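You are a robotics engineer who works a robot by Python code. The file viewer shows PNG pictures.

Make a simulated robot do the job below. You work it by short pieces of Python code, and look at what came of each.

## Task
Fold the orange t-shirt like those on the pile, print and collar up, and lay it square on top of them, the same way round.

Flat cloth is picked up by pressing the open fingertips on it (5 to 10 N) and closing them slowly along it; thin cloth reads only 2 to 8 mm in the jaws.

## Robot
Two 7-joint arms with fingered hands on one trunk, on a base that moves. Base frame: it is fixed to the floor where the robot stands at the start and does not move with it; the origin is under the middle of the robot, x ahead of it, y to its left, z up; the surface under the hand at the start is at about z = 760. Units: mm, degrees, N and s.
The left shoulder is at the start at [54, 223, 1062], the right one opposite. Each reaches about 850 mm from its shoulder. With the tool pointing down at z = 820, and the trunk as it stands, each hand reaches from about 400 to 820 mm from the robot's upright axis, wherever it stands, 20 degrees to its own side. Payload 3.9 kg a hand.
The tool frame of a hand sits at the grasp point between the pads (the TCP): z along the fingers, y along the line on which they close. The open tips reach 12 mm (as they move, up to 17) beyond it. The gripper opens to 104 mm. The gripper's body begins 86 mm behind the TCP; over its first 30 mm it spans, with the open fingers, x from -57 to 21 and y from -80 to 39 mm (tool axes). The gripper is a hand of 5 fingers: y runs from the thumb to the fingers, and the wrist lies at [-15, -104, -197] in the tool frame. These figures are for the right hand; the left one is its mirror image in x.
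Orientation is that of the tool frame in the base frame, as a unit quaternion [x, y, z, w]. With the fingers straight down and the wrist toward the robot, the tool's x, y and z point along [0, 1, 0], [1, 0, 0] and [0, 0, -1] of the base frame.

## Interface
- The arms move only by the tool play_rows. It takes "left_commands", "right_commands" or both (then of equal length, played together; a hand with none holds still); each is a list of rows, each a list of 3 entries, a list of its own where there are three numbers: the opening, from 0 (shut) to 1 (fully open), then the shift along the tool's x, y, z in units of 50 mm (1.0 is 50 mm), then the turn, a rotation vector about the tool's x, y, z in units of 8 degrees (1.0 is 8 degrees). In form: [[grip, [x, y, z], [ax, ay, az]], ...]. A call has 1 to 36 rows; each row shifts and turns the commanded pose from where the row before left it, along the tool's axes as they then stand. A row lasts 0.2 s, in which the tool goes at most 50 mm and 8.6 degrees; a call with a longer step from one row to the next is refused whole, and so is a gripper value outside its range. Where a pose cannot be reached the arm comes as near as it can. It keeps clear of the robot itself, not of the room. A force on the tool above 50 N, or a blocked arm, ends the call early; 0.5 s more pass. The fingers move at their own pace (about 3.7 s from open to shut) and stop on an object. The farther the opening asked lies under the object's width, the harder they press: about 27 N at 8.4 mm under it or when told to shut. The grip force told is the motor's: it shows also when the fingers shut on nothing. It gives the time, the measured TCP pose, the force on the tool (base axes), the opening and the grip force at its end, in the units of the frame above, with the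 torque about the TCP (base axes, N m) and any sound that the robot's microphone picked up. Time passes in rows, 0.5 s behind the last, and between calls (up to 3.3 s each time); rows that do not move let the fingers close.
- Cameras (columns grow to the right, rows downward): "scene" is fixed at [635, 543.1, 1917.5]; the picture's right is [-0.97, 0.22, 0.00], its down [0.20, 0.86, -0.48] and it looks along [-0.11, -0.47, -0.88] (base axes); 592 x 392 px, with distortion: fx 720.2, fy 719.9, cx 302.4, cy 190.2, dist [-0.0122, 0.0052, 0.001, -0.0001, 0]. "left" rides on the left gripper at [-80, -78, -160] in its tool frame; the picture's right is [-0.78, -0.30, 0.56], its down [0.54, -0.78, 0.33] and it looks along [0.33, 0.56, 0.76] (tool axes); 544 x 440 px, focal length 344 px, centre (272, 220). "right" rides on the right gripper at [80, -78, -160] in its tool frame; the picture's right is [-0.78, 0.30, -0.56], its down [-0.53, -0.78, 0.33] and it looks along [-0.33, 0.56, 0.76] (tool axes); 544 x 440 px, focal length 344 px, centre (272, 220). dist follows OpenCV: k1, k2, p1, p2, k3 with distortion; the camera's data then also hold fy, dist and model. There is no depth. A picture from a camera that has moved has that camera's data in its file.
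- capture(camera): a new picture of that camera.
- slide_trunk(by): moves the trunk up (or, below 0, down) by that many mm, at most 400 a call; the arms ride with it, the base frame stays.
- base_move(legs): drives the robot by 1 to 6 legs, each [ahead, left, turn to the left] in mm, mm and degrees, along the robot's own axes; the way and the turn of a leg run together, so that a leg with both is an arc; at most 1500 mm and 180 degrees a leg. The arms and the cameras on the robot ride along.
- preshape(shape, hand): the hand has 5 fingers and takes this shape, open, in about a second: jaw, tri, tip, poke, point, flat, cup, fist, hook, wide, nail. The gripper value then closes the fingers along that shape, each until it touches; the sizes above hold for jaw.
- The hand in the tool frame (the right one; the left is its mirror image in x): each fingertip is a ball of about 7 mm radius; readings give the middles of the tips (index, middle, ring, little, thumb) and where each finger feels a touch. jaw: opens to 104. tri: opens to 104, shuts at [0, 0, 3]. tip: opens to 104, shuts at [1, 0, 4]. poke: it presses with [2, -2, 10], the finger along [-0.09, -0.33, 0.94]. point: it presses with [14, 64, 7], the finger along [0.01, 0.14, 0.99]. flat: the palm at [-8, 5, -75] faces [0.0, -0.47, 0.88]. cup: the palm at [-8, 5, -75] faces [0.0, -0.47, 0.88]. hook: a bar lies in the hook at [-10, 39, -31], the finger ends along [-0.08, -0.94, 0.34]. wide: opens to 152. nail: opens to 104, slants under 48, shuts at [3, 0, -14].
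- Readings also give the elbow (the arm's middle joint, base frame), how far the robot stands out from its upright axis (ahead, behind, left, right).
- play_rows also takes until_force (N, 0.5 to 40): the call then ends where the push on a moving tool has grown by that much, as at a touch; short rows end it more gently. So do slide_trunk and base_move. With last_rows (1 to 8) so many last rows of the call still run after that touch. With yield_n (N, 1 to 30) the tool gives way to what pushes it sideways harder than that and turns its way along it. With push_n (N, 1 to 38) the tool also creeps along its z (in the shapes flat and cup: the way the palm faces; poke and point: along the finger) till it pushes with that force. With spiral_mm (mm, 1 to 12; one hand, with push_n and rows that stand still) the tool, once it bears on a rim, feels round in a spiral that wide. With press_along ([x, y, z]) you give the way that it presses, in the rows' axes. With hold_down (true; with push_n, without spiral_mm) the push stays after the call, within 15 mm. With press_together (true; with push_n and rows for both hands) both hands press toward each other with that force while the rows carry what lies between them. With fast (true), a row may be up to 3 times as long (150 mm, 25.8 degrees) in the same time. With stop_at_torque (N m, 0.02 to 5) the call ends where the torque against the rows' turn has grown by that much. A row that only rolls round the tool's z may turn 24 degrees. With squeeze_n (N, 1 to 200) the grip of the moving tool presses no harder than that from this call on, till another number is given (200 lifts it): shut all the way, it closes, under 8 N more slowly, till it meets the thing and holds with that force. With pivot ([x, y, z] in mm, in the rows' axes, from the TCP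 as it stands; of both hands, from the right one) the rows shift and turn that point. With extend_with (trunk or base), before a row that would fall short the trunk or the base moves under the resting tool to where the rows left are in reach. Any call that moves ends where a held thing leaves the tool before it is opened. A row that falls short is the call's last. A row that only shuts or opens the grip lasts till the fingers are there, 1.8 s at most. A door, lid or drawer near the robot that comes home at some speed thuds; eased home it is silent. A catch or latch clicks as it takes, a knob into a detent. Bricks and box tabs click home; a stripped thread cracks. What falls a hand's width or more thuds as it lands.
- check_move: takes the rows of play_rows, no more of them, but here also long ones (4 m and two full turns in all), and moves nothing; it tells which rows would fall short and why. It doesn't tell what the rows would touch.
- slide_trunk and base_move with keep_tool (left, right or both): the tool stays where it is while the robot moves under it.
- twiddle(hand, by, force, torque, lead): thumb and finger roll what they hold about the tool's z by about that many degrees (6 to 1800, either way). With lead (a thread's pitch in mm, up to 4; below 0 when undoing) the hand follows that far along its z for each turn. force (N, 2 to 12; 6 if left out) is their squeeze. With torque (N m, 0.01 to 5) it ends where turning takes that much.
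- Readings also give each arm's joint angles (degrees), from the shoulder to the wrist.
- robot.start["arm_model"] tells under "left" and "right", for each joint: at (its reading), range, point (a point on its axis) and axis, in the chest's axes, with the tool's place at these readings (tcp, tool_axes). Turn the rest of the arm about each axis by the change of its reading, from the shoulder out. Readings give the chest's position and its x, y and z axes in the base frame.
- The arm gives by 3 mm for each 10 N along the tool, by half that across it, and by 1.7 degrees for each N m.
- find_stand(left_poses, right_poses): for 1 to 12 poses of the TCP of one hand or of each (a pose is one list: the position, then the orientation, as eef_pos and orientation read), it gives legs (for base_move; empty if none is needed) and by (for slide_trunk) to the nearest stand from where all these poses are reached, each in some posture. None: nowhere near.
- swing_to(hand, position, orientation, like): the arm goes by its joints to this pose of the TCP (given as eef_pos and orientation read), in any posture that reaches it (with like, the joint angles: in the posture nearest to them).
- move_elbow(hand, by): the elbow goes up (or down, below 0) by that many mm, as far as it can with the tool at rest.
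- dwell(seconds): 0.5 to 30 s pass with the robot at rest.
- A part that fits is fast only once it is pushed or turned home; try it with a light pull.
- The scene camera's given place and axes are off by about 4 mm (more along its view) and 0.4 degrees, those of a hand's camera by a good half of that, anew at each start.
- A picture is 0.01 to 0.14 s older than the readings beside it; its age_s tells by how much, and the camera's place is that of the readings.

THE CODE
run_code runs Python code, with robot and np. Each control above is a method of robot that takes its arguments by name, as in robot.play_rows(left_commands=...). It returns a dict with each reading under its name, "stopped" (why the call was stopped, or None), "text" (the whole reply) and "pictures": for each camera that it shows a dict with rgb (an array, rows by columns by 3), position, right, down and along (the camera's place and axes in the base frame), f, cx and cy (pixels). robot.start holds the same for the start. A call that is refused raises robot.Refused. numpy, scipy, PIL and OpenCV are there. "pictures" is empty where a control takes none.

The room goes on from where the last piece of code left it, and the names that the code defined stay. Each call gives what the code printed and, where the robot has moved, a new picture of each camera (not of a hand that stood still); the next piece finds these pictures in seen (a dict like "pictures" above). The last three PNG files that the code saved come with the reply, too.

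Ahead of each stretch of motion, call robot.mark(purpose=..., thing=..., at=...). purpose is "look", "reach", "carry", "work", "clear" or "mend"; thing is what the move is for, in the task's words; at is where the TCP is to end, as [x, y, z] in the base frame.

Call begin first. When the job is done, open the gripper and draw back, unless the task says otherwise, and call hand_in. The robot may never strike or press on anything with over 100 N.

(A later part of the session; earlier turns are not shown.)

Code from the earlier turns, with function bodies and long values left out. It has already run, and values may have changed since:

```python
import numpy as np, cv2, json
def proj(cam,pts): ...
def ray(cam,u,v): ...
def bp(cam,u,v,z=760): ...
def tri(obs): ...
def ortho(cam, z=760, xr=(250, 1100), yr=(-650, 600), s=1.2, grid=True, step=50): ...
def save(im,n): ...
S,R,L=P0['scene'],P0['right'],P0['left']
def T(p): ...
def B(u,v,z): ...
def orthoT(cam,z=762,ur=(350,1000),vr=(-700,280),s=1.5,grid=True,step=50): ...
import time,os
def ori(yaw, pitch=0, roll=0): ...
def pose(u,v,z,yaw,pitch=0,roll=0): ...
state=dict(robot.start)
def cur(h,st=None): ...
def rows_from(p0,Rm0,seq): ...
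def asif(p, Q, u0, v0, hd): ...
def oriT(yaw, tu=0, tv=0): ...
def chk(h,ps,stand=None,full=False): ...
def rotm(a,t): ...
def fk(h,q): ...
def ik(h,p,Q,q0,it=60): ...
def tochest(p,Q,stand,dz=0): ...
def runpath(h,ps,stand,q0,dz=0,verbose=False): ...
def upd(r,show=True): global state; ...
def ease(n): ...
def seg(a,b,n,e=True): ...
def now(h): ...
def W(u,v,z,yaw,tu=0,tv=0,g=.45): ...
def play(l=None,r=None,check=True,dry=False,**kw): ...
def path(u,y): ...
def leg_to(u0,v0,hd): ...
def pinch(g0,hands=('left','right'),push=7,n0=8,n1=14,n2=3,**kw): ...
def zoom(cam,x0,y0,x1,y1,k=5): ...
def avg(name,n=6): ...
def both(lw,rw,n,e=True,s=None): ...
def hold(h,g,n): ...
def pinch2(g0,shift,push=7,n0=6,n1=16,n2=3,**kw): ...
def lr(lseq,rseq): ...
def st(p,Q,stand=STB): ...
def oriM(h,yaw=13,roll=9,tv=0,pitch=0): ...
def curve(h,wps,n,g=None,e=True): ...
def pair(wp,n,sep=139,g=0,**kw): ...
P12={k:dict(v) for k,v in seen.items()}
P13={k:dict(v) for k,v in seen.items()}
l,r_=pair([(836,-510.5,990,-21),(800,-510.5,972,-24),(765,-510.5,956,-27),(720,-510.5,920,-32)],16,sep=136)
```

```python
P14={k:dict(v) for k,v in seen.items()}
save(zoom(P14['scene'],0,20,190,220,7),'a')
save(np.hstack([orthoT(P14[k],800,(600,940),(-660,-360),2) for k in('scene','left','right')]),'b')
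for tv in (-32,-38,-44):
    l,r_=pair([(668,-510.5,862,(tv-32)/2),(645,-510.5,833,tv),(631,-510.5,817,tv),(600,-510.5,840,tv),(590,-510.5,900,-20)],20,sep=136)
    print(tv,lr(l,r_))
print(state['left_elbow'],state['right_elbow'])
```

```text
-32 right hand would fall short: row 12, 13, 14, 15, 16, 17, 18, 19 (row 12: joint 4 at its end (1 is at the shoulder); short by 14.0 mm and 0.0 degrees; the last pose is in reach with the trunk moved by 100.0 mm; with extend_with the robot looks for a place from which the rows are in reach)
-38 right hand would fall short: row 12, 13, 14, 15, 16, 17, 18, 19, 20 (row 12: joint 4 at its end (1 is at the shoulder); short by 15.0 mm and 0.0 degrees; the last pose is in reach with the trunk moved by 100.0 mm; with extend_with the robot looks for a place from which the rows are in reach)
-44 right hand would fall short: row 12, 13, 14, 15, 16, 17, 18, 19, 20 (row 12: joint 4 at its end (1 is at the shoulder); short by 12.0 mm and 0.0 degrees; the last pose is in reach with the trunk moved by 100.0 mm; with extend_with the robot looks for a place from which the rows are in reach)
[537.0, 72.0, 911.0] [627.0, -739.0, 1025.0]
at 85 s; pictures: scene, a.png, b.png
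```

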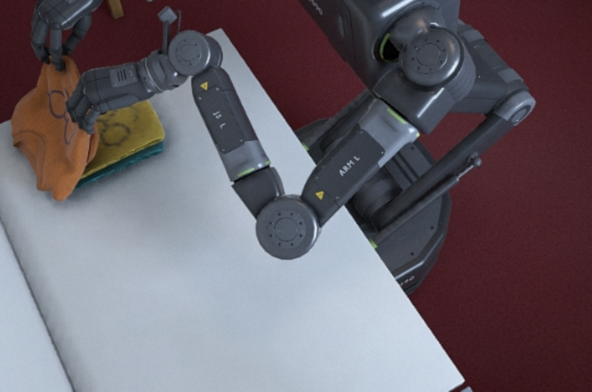

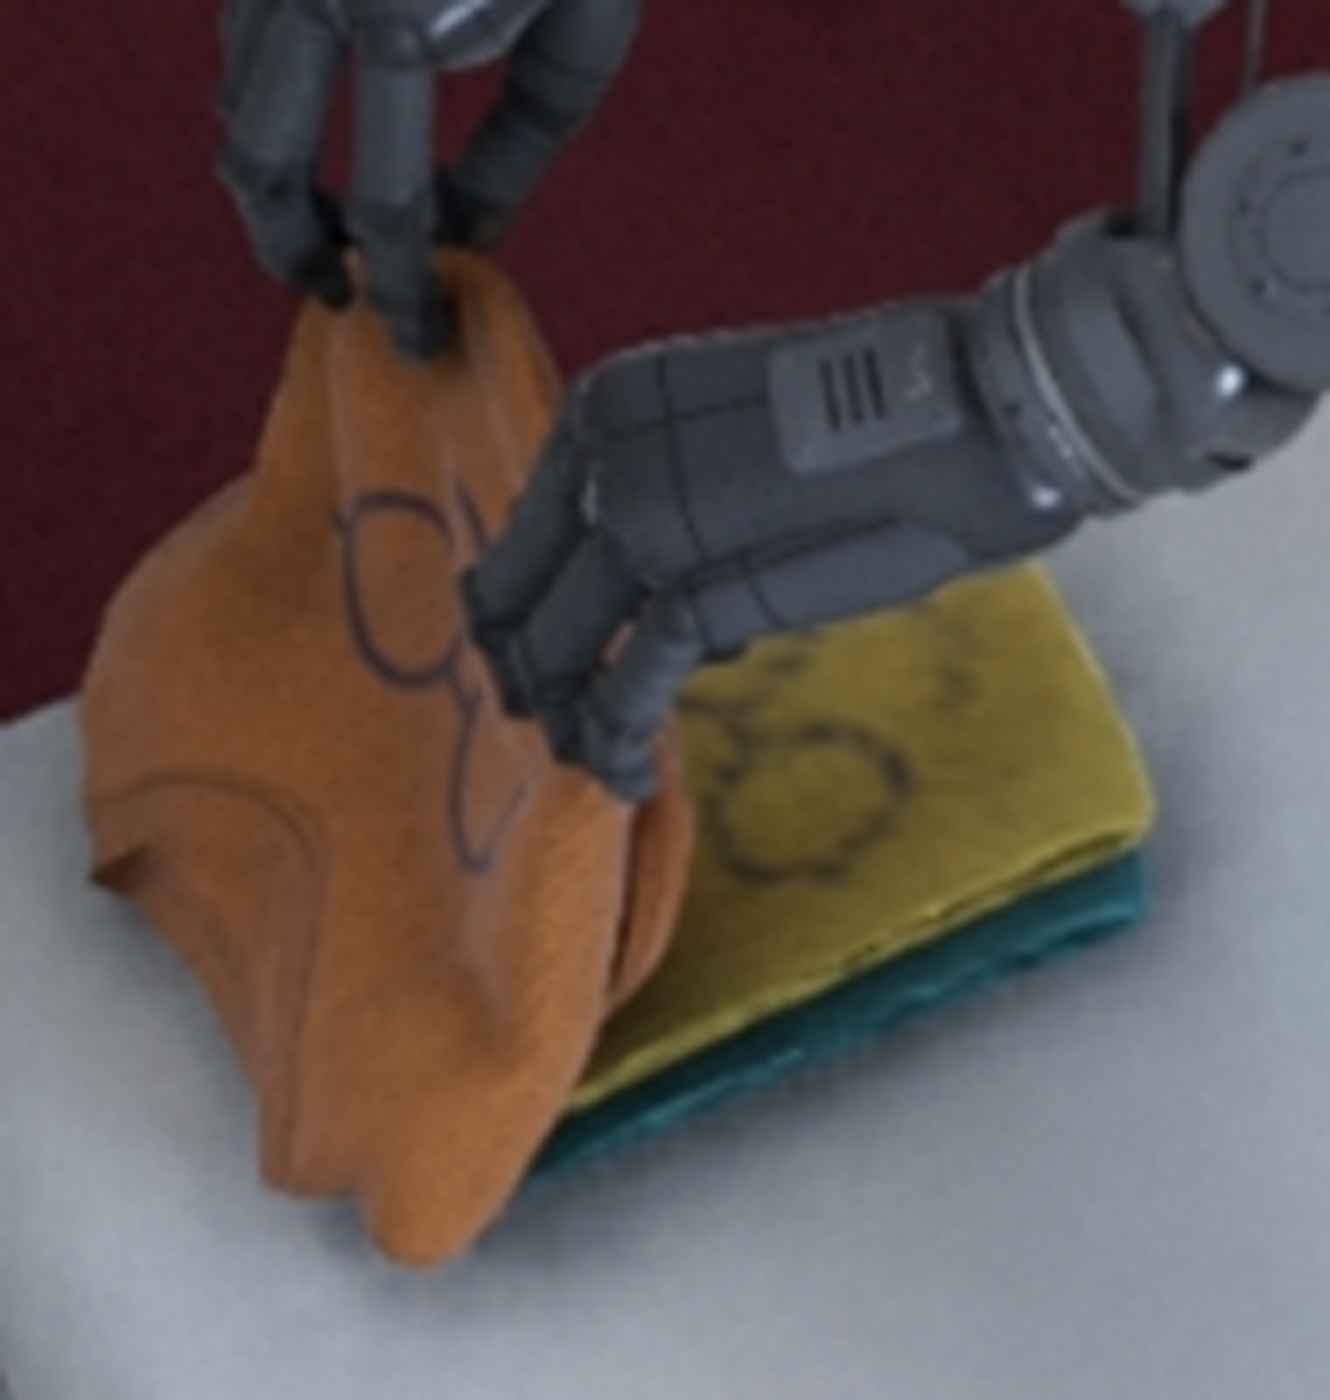

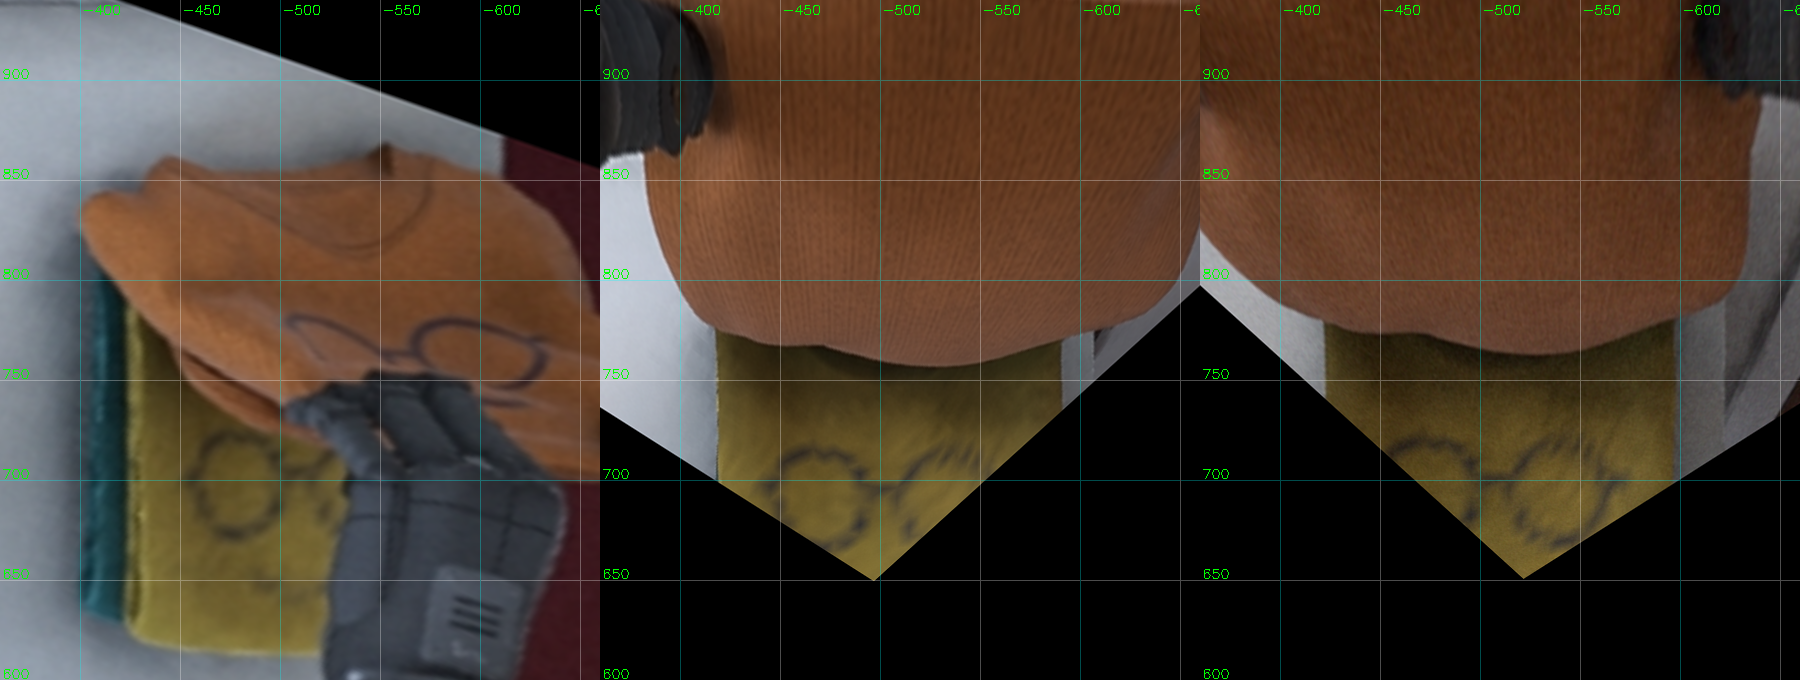

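```python
for stand in [(100,-400,0),(100,-371,0),(90,-430,0)]:
    def tr(seq): return [(*asif(p,Q,*stand),g) for p,Q,g in seq]
    l,r_=pair([(720,-510.5,920,-32),(668,-512,862,-36),(645,-512,833,-40),(631,-512,817,-42),(600,-512,840,-42),(590,-512,900,-25)],20,sep=136)
    print(stand,lr(tr(l),tr(r_)))
robot.mark(purpose='carry',thing='orange t-shirt',at=[float(x) for x in B(720,-443,920)])
lg=leg_to(100,-405,0.3);lg[2]=0.;print(lg)
r=upd(robot.base_move(legs=[lg],keep_tool='both'))
print(T(state['left_elbow']),T(state['right_elbow']))
```

```text
(100, -400, 0) every row is in reach
(100, -371, 0) every row is in reach
(90, -430, 0) every row is in reach
[-90.63351921890963, -33.740002034833495, 0.0]
t 87.5 stopped: None | base [222.1, -353.2, 18.2] chest [236.2, -350.5, 1065.7]
  left [ 719.3 -441.6  920.1] F [0.4, -0.6, -0.5] gap 7.4 grip 27.6 q [72, 16, -62, 102, 11, -72, 57]
  right [ 719.4 -577.2  920.4] F [-0.2, 0.9, 0.0] gap 3.0 grip 27.0 q [84, 55, -76, 112, 29, -48, 62]
[ 443.0886976  -105.28250594  927.        ] [ 354.22859112 -884.69887828 1014.        ]
at 87 s; pictures: scene
```

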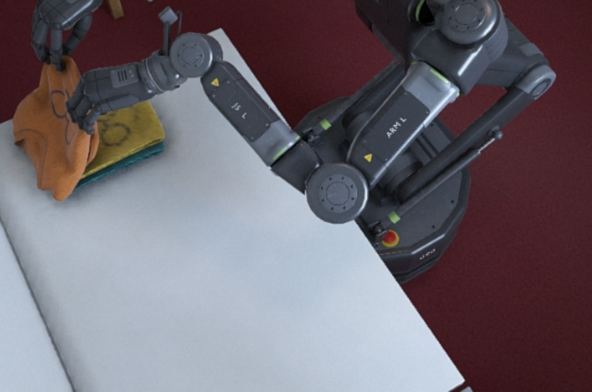

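```python
robot.mark(purpose='carry',thing='orange t-shirt',at=[float(x) for x in B(633,-444,820)])
l,r_=pair([(674,-512,870,-35),(648,-512.5,838,-38),(633,-512.5,820,-39)],12,sep=136)
r=play(l=l,r=r_)
print(T(state['left_elbow']),T(state['right_elbow']))
```

```text
t 90.4 stopped: None | base [222.1, -353.1, 18.2] chest [235.5, -350.6, 1065.1]
  left [ 633.1 -444.6  820.5] F [0.7, -0.7, 0.5] gap 7.0 grip 27.5 q [55, 20, -72, 114, -17, -73, 67]
  right [ 633.3 -580.7  820.5] F [0.3, 1.6, 1.7] gap 3.0 grip 26.7 q [59, 62, -75, 126, -11, -48, 83]
[384.08984456 -86.22639564 847.        ] [ 290.88510976 -908.3759425   955.        ]
at 90 s; pictures: scene, right, left
```

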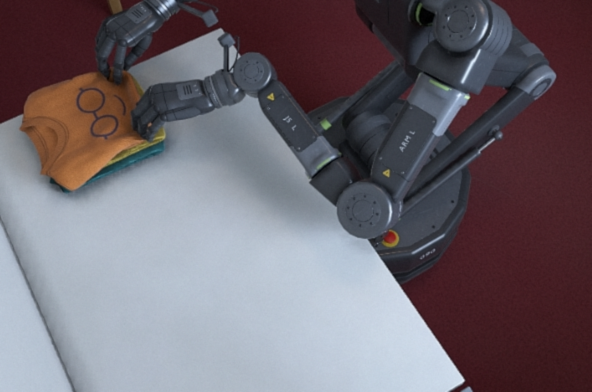

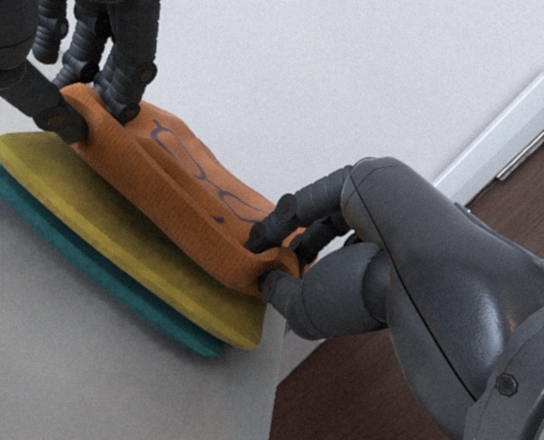

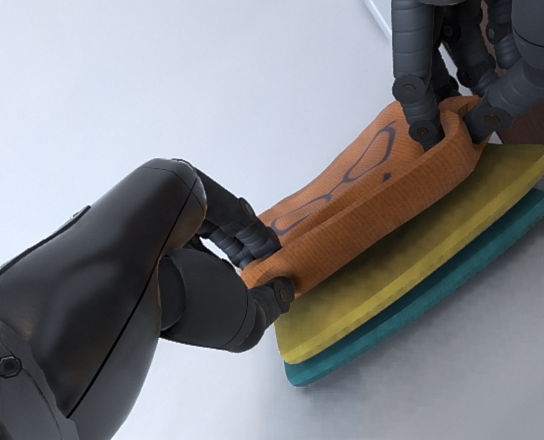

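```python
P15={k:dict(v) for k,v in seen.items()}
def outline(im,ur,vr,s,dv=0,du=0):
    pts=np.array([(612,-427),(612,-606),(812,-608),(832,-563),(832,-463),(815,-428)],float)+[du,dv]
    p=np.stack([(vr[1]-pts[:,1])*s,(ur[1]-pts[:,0])*s],-1).astype(np.int32);im=im.copy();cv2.polylines(im,[p],True,(0,0,255),1);return im
ur,vr=(560,900),(-660,-360)
save(np.hstack([outline(orthoT(S,793,ur,vr,2.8),ur,vr,2.8),outline(orthoT(P15['scene'],812,ur,vr,2.8),ur,vr,2.8)]),'a')
save(zoom(P15['scene'],0,30,200,210,7),'b')
save(np.hstack([orthoT(P15[k],815,ur,vr,2.8) for k in('left','right')]),'c')
for n,o in {'nearcornerR':[(P15['right'],256,347),(P15['left'],544,160)],'smileR':[(P15['right'],218,218),(P15['left'],387,177)],'bridge':[(P15['right'],206,181),(P15['left'],335,186)],'bridge3':[(P15['right'],206,181),(P15['left'],335,186),(P15['scene'],98,115)]}.items():
    p,e=tri(o);print(n,T(p).round(1),e)
```

```text
nearcornerR [ 642.9 -604.9  775.6] [array([-4. ,  4.8]), array([-4.9, -4.8])]
smileR [ 668.3 -534.8  817.5] [array([-2.8,  3. ]), array([-2.7, -3.3])]
bridge [ 701.7 -509.8  823. ] [array([-0.9,  1.1]), array([-0.9, -1.1])]
bridge3 [ 707.4 -511.6  822.7] [array([3. , 1.8]), array([-1. , -3.5]), array([1.7, 2. ])]
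at 90 s; pictures: a.png, b.png, c.png
```

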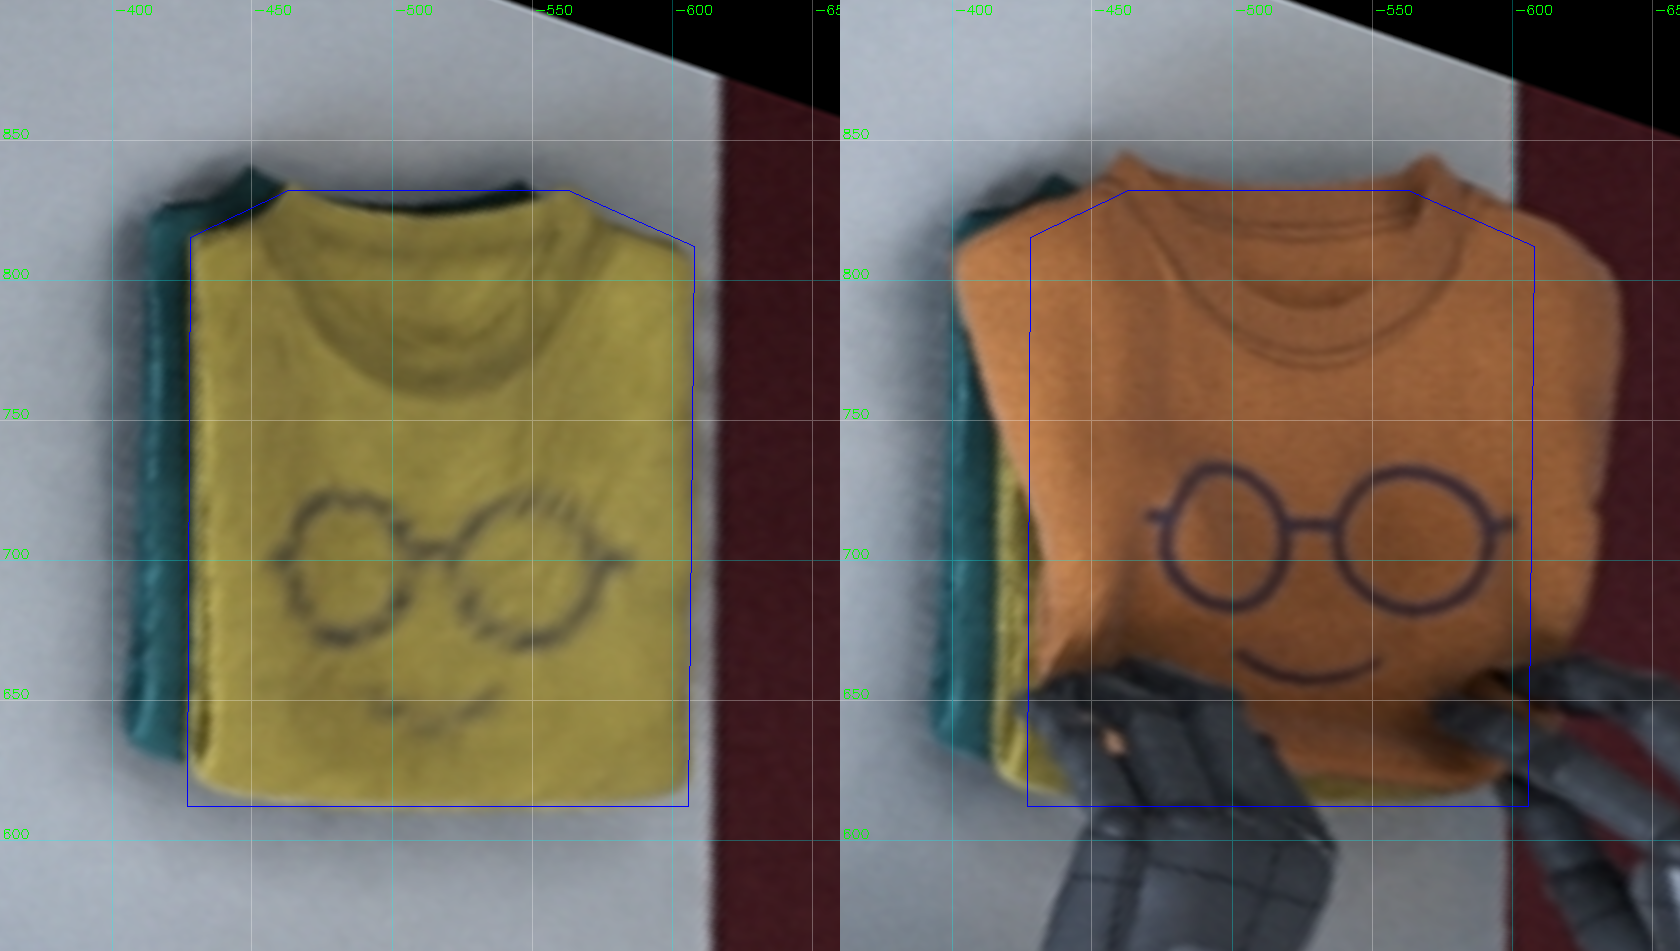

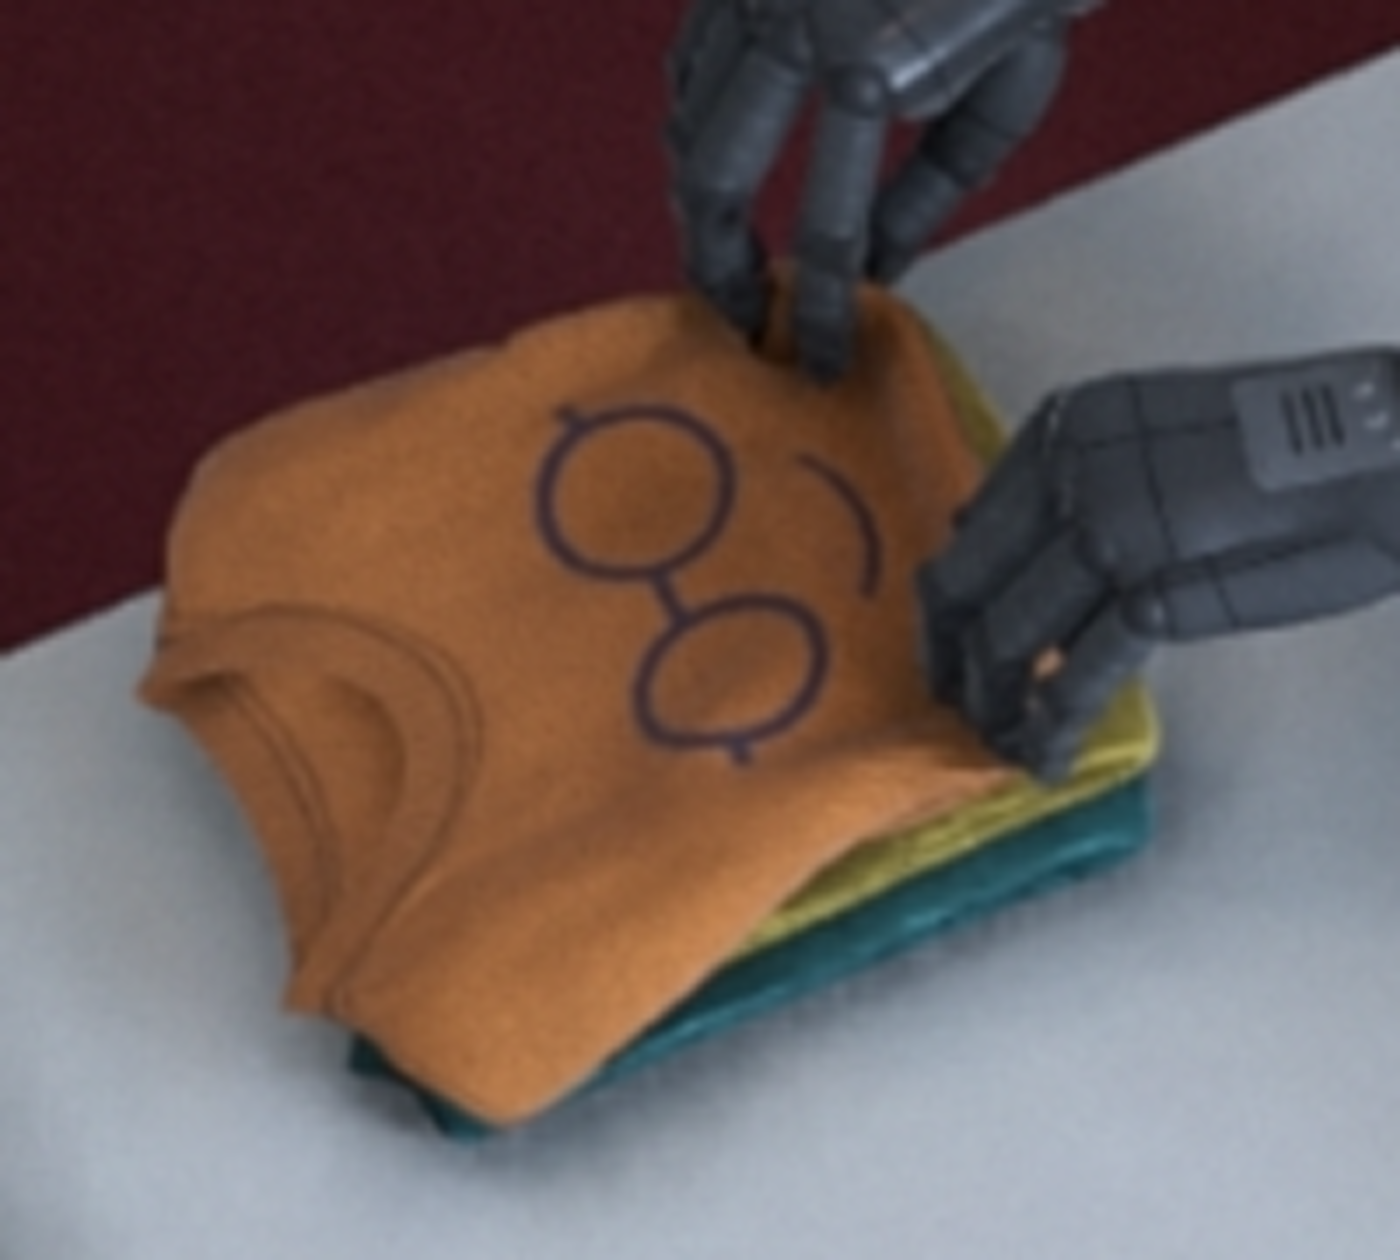

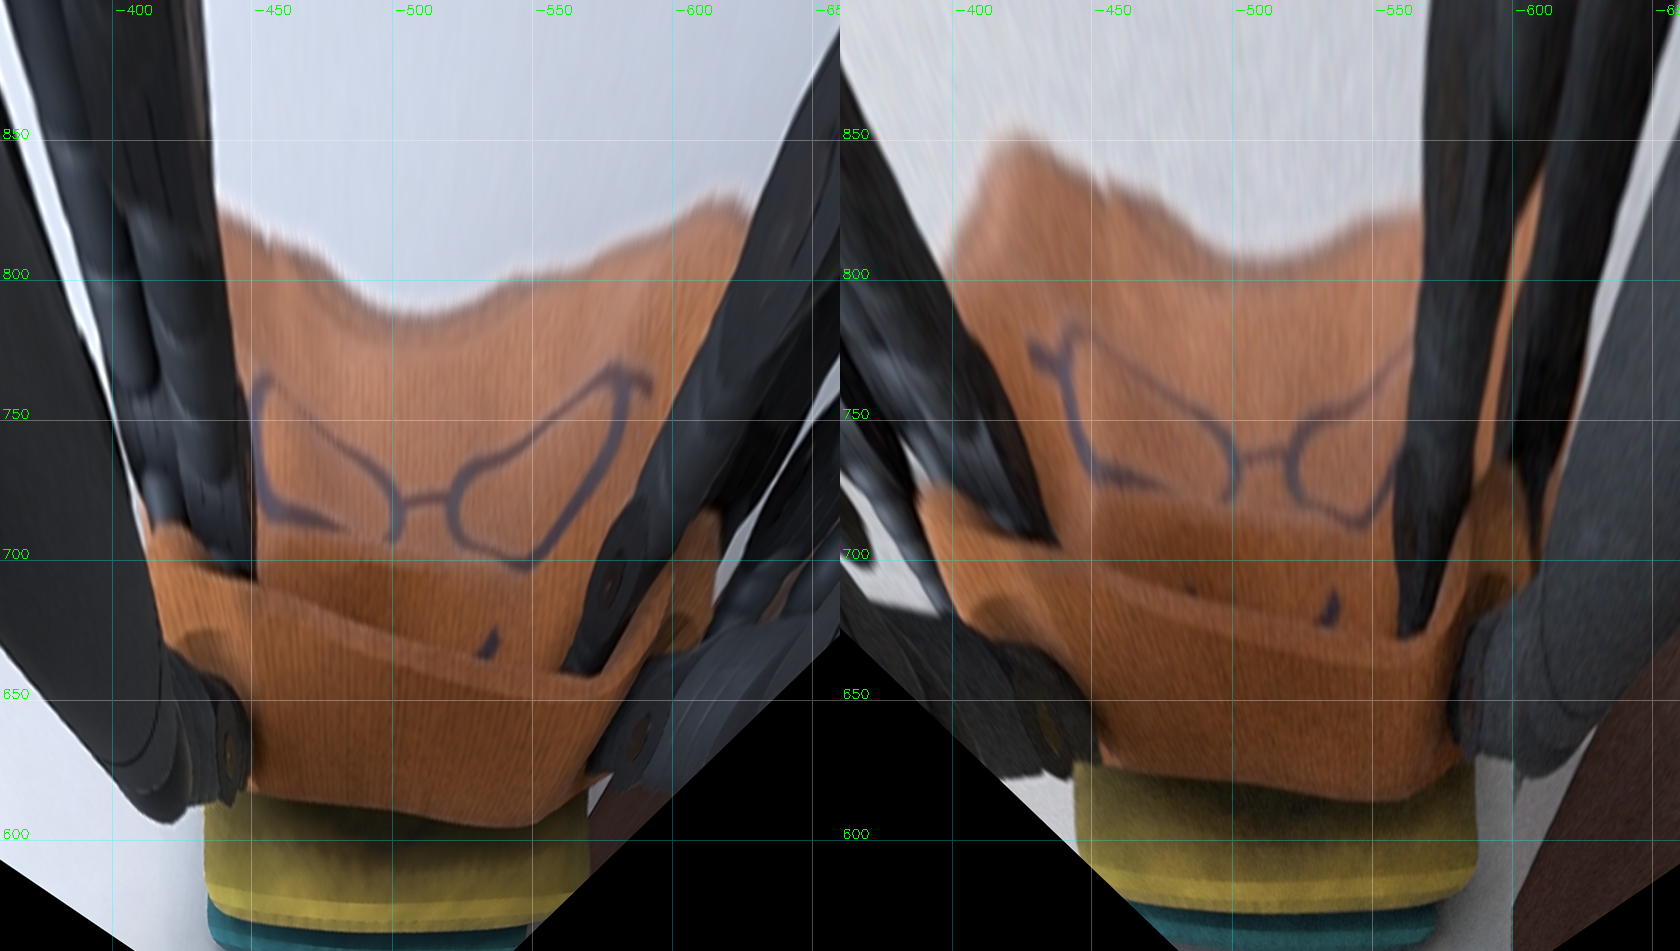

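```python
import shutil,importlib.util,sys,scipy
print(sys.version, np.__version__, scipy.__version__)
print({k:shutil.which(k) for k in('gcc','cc','clang','g++','tcc')})
print({k:bool(importlib.util.find_spec(k)) for k in('matplotlib','cffi','Cython')})
sc=avg('scene',8)
save(zoom(sc,5,55,175,205,8),'a')
save(zoom(P15['left'],230,70,544,400,4),'b');save(zoom(P15['right'],0,60,330,380,4),'c')
```

```text
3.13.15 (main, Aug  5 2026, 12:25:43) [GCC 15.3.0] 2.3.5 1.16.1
{'gcc': None, 'cc': None, 'clang': None, 'g++': None, 'tcc': None}
{'matplotlib': False, 'cffi': False, 'Cython': False}
at 91 s; pictures: a.png, b.png, c.png
```

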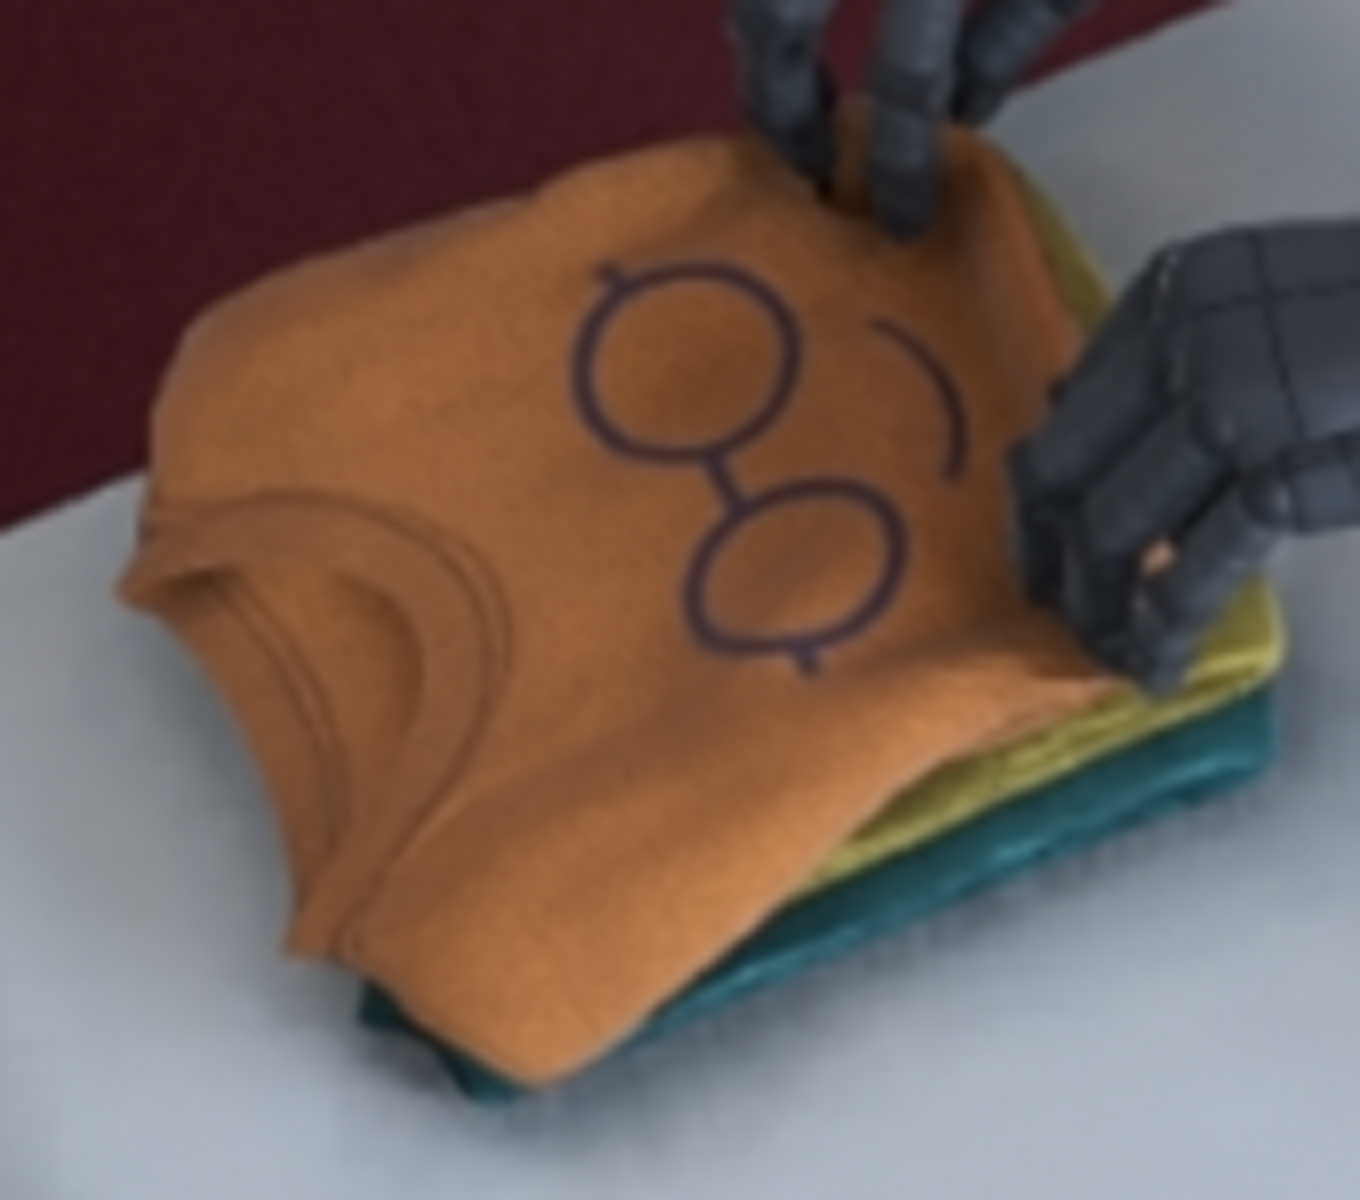

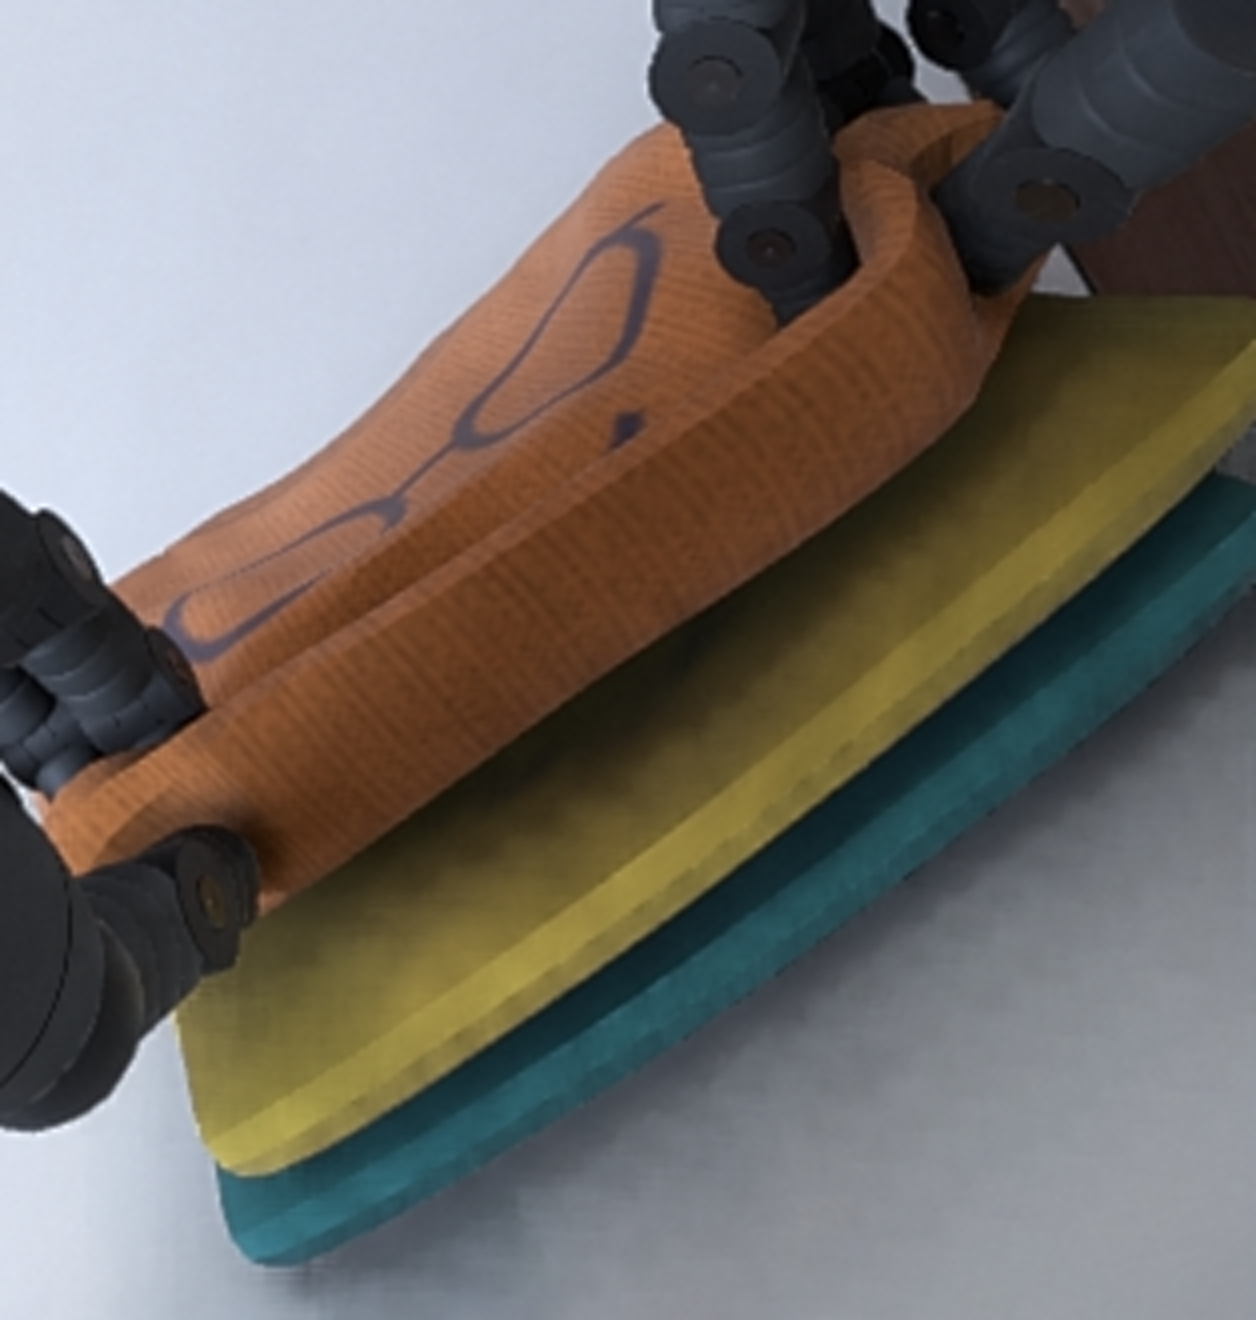

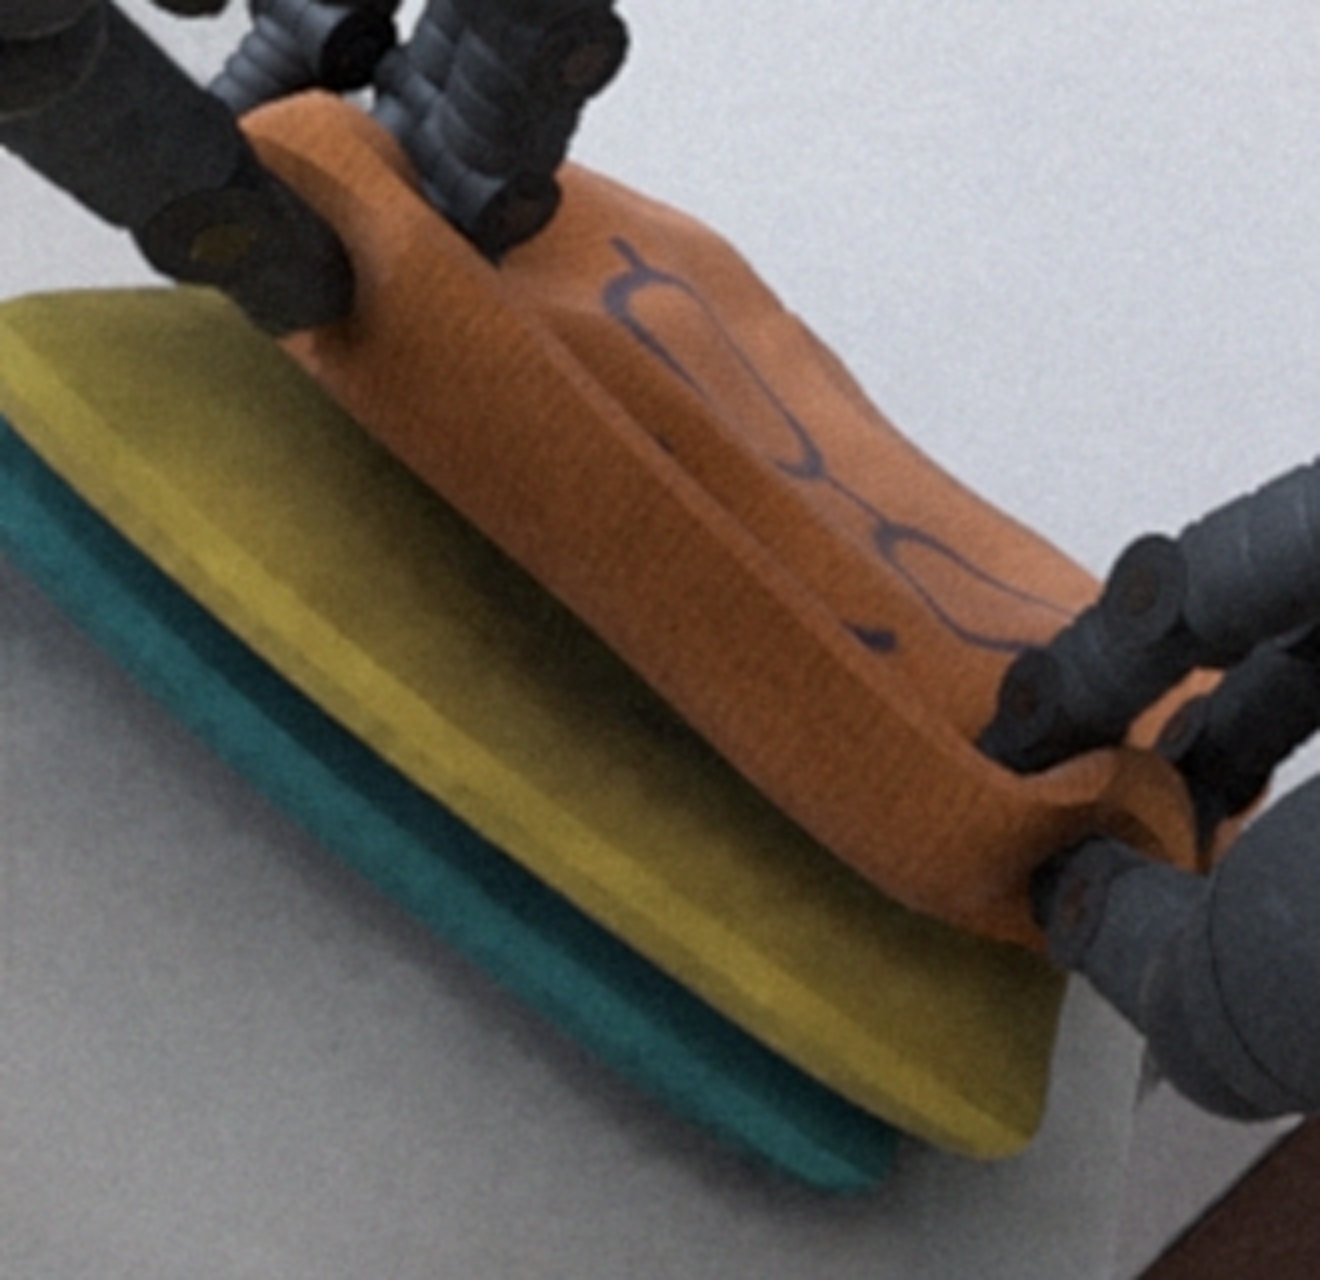

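```python
src=r'''
import numpy as np, scipy.sparse as sp, cv2, copy
from scipy.spatial import cKDTree, Delaunay
half=[(0,0),(167,0),(167,260),(204,246),(259,334),(142,403),(66,433),(54,446),(30,433),(0,430)]
OUT=np.array(half+[(-x,y) for x,y in half[-2:0:-1]],float)
def mesh(h=10.):
    bd=[]
    for a,b in zip(OUT,np.roll(OUT,-1,0)):
        n=max(1,int(round(np.linalg.norm(b-a)/h)));bd+=[a+(b-a)*i/n for i in range(n)]
    c=OUT.astype(np.float32).reshape(-1,1,2);P=[]
    for i in range(-32,33):
        for j in range(-1,48):
            p=(i*h*.9,(j+.5*(i%2))*h*1.04)
            if cv2.pointPolygonTest(c,p,True)>.62*h:P.append(p)
    P=np.array(bd+P);t=Delaunay(P).simplices
    keep=[cv2.pointPolygonTest(c,tuple(map(float,P[k].mean(0))),True)>.5 for k in t];t=t[keep]
    a=P[t[:,1]]-P[t[:,0]];b=P[t[:,2]]-P[t[:,0]];s=a[:,0]*b[:,1]-a[:,1]*b[:,0]
    t[s<0]=t[s<0][:,::-1];return P,t,np.abs(s)/2
dot=lambda a,b:np.einsum('ij,ij->i',a,b)
def cross(a,b):
    o=np.empty_like(a);o[:,0]=a[:,1]*b[:,2]-a[:,2]*b[:,1];o[:,1]=a[:,2]*b[:,0]-a[:,0]*b[:,2];o[:,2]=a[:,0]*b[:,1]-a[:,1]*b[:,0];return o
class Cloth:
    def __init__(s,Lb=12.,yl=9.,mu=.5,mucc=.6,th=2.8):
        s.P,s.t,A=mesh();P,t=s.P,s.t;N=s.N=len(P);s.mu,s.mucc,s.th,s.yl=mu,mucc,th,yl
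        s.w=np.bincount(t.ravel(),np.repeat(A/3,3),N)/94.
        E={}
        for k,(a,b,c) in enumerate(t):
            for i,j,o in((a,b,c),(b,c,a),(c,a,b)):E.setdefault((min(i,j),max(i,j)),[]).append((i,j,o,k))
        e=np.array(list(E));n=len(e);s.D=sp.csr_matrix((np.tile([-1.,1],n),(np.repeat(np.arange(n),2),e.ravel())),(n,N));s.DT=s.D.T.tocsr()
        s.L0=np.linalg.norm(P[e[:,1]]-P[e[:,0]],axis=1);s.k=2.2e6
        H=np.array([(v[0][0],v[0][1],v[0][2],v[1][2],v[0][3],v[1][3]) for v in E.values() if len(v)==2]);s.H=H
        le=np.linalg.norm(P[H[:,1]]-P[H[:,0]],axis=1);s.kb=9810*Lb**3/94*le**2/(A[H[:,4]]+A[H[:,5]]);s.th0=np.zeros(len(H));s.ang=np.zeros(len(H))
        n=len(H);s.G=sp.csr_matrix((np.ones(4*n),(H[:,:4].T.ravel(),np.arange(4*n))),(N,4*n))
        s.x=np.c_[P,np.full(N,th/2)];s.v=np.zeros((N,3));s.hist=np.zeros((2*N,3));s.gh=np.zeros((N,3));s.box=None;s.cen=P[t].mean(1);s.pins=[];s.balls=[]
    def bend(s):
        x=s.x;H=s.H;x0=x[H[:,0]];e=x[H[:,1]]-x0;a=x[H[:,2]]-x0;b=x[H[:,3]]-x0
        n1=cross(e,a);n2=cross(b,e);l2=dot(e,e);l=np.sqrt(l2)
        ang=np.arctan2(dot(cross(n1,n2),e)/l,dot(n1,n2));d=(ang-s.ang+np.pi)%(2*np.pi)-np.pi;s.ang=s.ang+d
        s.th0=np.clip(s.th0,s.ang-s.yl,s.ang+s.yl)
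        m=s.kb*(s.ang-s.th0+d*3)*l
        f2=n1*(m/np.maximum(dot(n1,n1),900))[:,None];f3=n2*(m/np.maximum(dot(n2,n2),900))[:,None]
        f1=-f2*(dot(a,e)/l2)[:,None]-f3*(dot(b,e)/l2)[:,None]
        return s.G@np.vstack([-f1-f2-f3,f1,f2,f3])
    def contacts(s):
        x=s.x;t=s.t;X=x[t];nt=cross(X[:,1]-X[:,0],X[:,2]-X[:,0]);nv=np.zeros_like(x)
        for k in range(3):nv[:,k]=np.bincount(t.ravel(),np.repeat(nt[:,k],3),s.N)
        pr=cKDTree(x).sparse_distance_matrix(cKDTree(X.mean(1)),8.5,output_type='ndarray');i,j=pr['i'],pr['j']
        d=s.P[i]-s.cen[j];k=dot(d,d)>15**2;i,j=i[k],j[k]
        if len(i)==0:s.C=None;return
        a=X[j,0];u=X[j,1]-a;v=X[j,2]-a;p=x[i]-a
        uu,uv,vv,pu,pv=dot(u,u),dot(u,v),dot(v,v),dot(p,u),dot(p,v);de=uu*vv-uv*uv+1e-9
        b=np.empty((len(i),3));b[:,1]=(vv*pu-uv*pv)/de;b[:,2]=(uu*pv-uv*pu)/de;b[:,0]=1-b[:,1]-b[:,2]
        ins=b.min(1)>=0;b=np.maximum(b,0);b/=b.sum(1)[:,None]
        r=p-u*b[:,1:2]-v*b[:,2:3];dist=np.sqrt(dot(r,r))+1e-9;k=dist<s.th+2.6
        i,j,b,r,dist=i[k],j[k],b[k],r[k],dist[k]
        if len(i)==0:s.C=None;return
        key=2*i+(dot(r,nv[i])>0);o=np.lexsort((dist,key));o=o[np.r_[True,key[o][1:]!=key[o][:-1]]]
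        i,j,b,r,dist,key=i[o],j[o],b[o],r[o],dist[o],key[o];n=len(i)
        s.C=sp.csr_matrix((np.c_[np.ones(n),-b].ravel(),np.c_[i,t[j]].ravel(),np.arange(0,4*n+1,4)),(n,s.N));s.CT=s.C.T.tocsr()
        s.n=r/dist[:,None];s.key=key;s.h=s.hist[key];s.hist=np.zeros_like(s.hist)
    def fric(s,n,pen,vr,h,mu,k,dt):
        vn=dot(vr,n);fn=np.maximum(k*pen-250*vn,0)*(pen>0);vt=vr-n*vn[:,None]
        h=h+vt*dt;h-=n*dot(h,n)[:,None];f=.5*k*h+150*vt;m=np.sqrt(dot(f,f))+1e-9;sc=np.minimum(1,mu*fn/m)[:,None]
        return n*fn[:,None]-f*sc,h*sc
    def run(s,Tm,fn=None,dt=4e-4):
        n=int(Tm/dt)
        for it in range(n):
            if it%12==0:
                if getattr(s,'C',None) is not None:s.hist[s.key]=s.h
                s.contacts()
            x,v=s.x,s.v
            d=s.D@x;L=np.sqrt(dot(d,d));dv=s.D@v
            F=-(s.DT@(d*((s.k*(L-s.L0)+60*dot(dv,d)/L)/L)[:,None]+dv*12))
            if it%2==0:fb=s.bend()
            F+=fb;F[:,2]-=9810*s.w;F-=1.5*v
            if s.C is not None:
                f,s.h=s.fric(s.n,s.th-dot(s.C@x,s.n),s.C@v,s.h,s.mucc,6e5,dt);F+=s.CT@f
            nn=np.zeros_like(x);nn[:,2]=1;dist=x[:,2].copy()
            if s.box is not None:
                c,hw=s.box;q=np.abs(x-c)-hw+5;o=np.maximum(q,0);l=np.sqrt(dot(o,o))+1e-9;k=l-5<dist
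                nn[k]=(o*np.sign(x-c)/l[:,None])[k];dist[k]=l[k]-5
            k=np.nonzero(dist<s.th/2)[0];gh=np.zeros_like(x)
            f,gh[k]=s.fric(nn[k],s.th/2-dist[k],v[k],s.gh[k],s.mu,1.2e6,dt);F[k]+=f;s.gh=gh
            if fn:fn((it+1)/n,F,dt)
            v+=F*dt
            for idx,tgt in s.pins:v[idx]=(tgt-x[idx])/dt
            x+=v*dt
    def grab(s,sel): return np.nonzero(sel)[0]
    def move(s,grips,paths,Tm,settle=.3):
        # grips: index arrays; paths: list of waypoints (dx,dy,dz[,rx,ry,rz]) relative to now
        from scipy.interpolate import PchipInterpolator as I
        from scipy.spatial.transform import Rotation as R
        ps=[np.array([[0]*6]+[list(w)+[0]*(6-len(w)) for w in p],float) for p in paths]
        a=np.r_[0,np.cumsum(np.max([np.linalg.norm(np.diff(p,axis=0),axis=1) for p in ps],0)+1e-3)];a/=a[-1]
        n=int(Tm/4e-4);t=np.arange(1,n+1)/n;t=t*t*(3-2*t)*.7+.3*t
        tr=[I(a,p)(t) for p in ps];Rm=[R.from_rotvec(q[:,3:],degrees=True).as_matrix() for q in tr]
        c=[s.x[g].mean(0) for g in grips];o=[s.x[g]-k for g,k in zip(grips,c)]
        def fn(f,F,dt):
            k=min(n-1,int(round(f*n))-1);s.pins=[(g,c[i]+tr[i][k,:3]+o[i]@Rm[i][k].T) for i,g in enumerate(grips)]
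        s.run(Tm,fn)
        if settle:s.run(settle)
    def release(s,T=.5): s.pins=[];s.run(T)
    def draw(s,view='top',c=(0,0,0),W=420,k=1.4):
        x=s.x-np.array(c);M={'top':np.eye(3),'side':np.array([[0,1,0],[0,0,1],[1,0,0.]]),'far':np.array([[-1,0,0],[0,0,1],[0,1,0.]]),'near':np.array([[1,0,0],[0,0,1],[0,-1,0.]]),'bottom':np.diag([-1,1,-1.]),'iso':np.array([[-.6,.8,0],[-.48,-.36,.8],[.64,.48,.6]])}[view]
        y=x@M.T;X=y[s.t];n=cross(X[:,1]-X[:,0],X[:,2]-X[:,0]);n/=np.linalg.norm(n,axis=1)[:,None]+1e-9
        im=np.full((W,W,3),225,np.uint8);cx,cy=s.cen.T
        col=np.tile([215,115,50.],(len(X),1));col[np.abs(cx)>90]=[200,150,60];col[(np.abs(cx)>150)&(cy>250)]=[90,160,90]
        col[(np.abs(np.hypot(np.abs(cx)-34,cy-305)-24)<5)]=[50,40,80];col[np.hypot(cx,cy-440)<62]=[150,70,40]
        fr=n[:,2]>0;col[~fr]=col[~fr]*.5+np.array([60,70,120]);n[~fr]*=-1
        col*=(.5+.5*np.clip(n@[-.45,.3,.84],0,1))[:,None]
        px=np.stack([W/2+X[...,0]*k,W/2-X[...,1]*k],-1)
        for j in np.argsort(X[...,2].mean(1)):cv2.fillConvexPoly(im,(px[j]*16).astype(np.int32),tuple(map(float,col[j])),cv2.LINE_8,4)
        if view=='top':
            for a in(-90,90):cv2.line(im,(int(W/2+a*k),0),(int(W/2+a*k),W),(0,0,255),1)
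        return im
    def widths(s,ys):
        return [(int(y),int(s.x[m,0].min()),int(s.x[m,0].max())) for y in ys for m in [np.abs(s.x[:,1]-y)<10] if m.any()]
'''
open('cl.py','w').write(src);CL={};exec(src,CL);Cloth=CL['Cloth']
import copy
c=Cloth();print(c.N,len(c.t))
def line(c,x0,y0,y1,w=5): return np.nonzero((np.abs(c.P[:,0]-x0)<w)&(c.P[:,1]>y0)&(c.P[:,1]<y1))[0]
t=time.time()
g=[line(c,90,10,36),line(c,90,383,412)];print([len(k) for k in g])
c.move(g,[[(-30,-2,70),(-90,-3,205)],[(-30,2,70),(-90,3,205)]],1.2)
ims=[c.draw('near',(0,0,100))]
c.move(g,[[(30,0,-35),(115,0,-125),(215,0,-193)]]*2,1.5,.1);c.release(.4)
ims+=[c.draw('top',(c.x[np.argmin(np.hypot(*(c.P-[0,300]).T)),0],220,0),k=.8),c.draw('near',(100,0,0)),c.draw('bottom',(100,220,0),k=.8)]
print(time.time()-t,c.x[:,2].max(),np.abs(c.v).max());save(np.hstack(ims),'a')
```

```text
1702 3228
[3, 3]
10.52941632270813 12.13039536631106 2.1368232252161374
at 91 s; pictures: a.png
```

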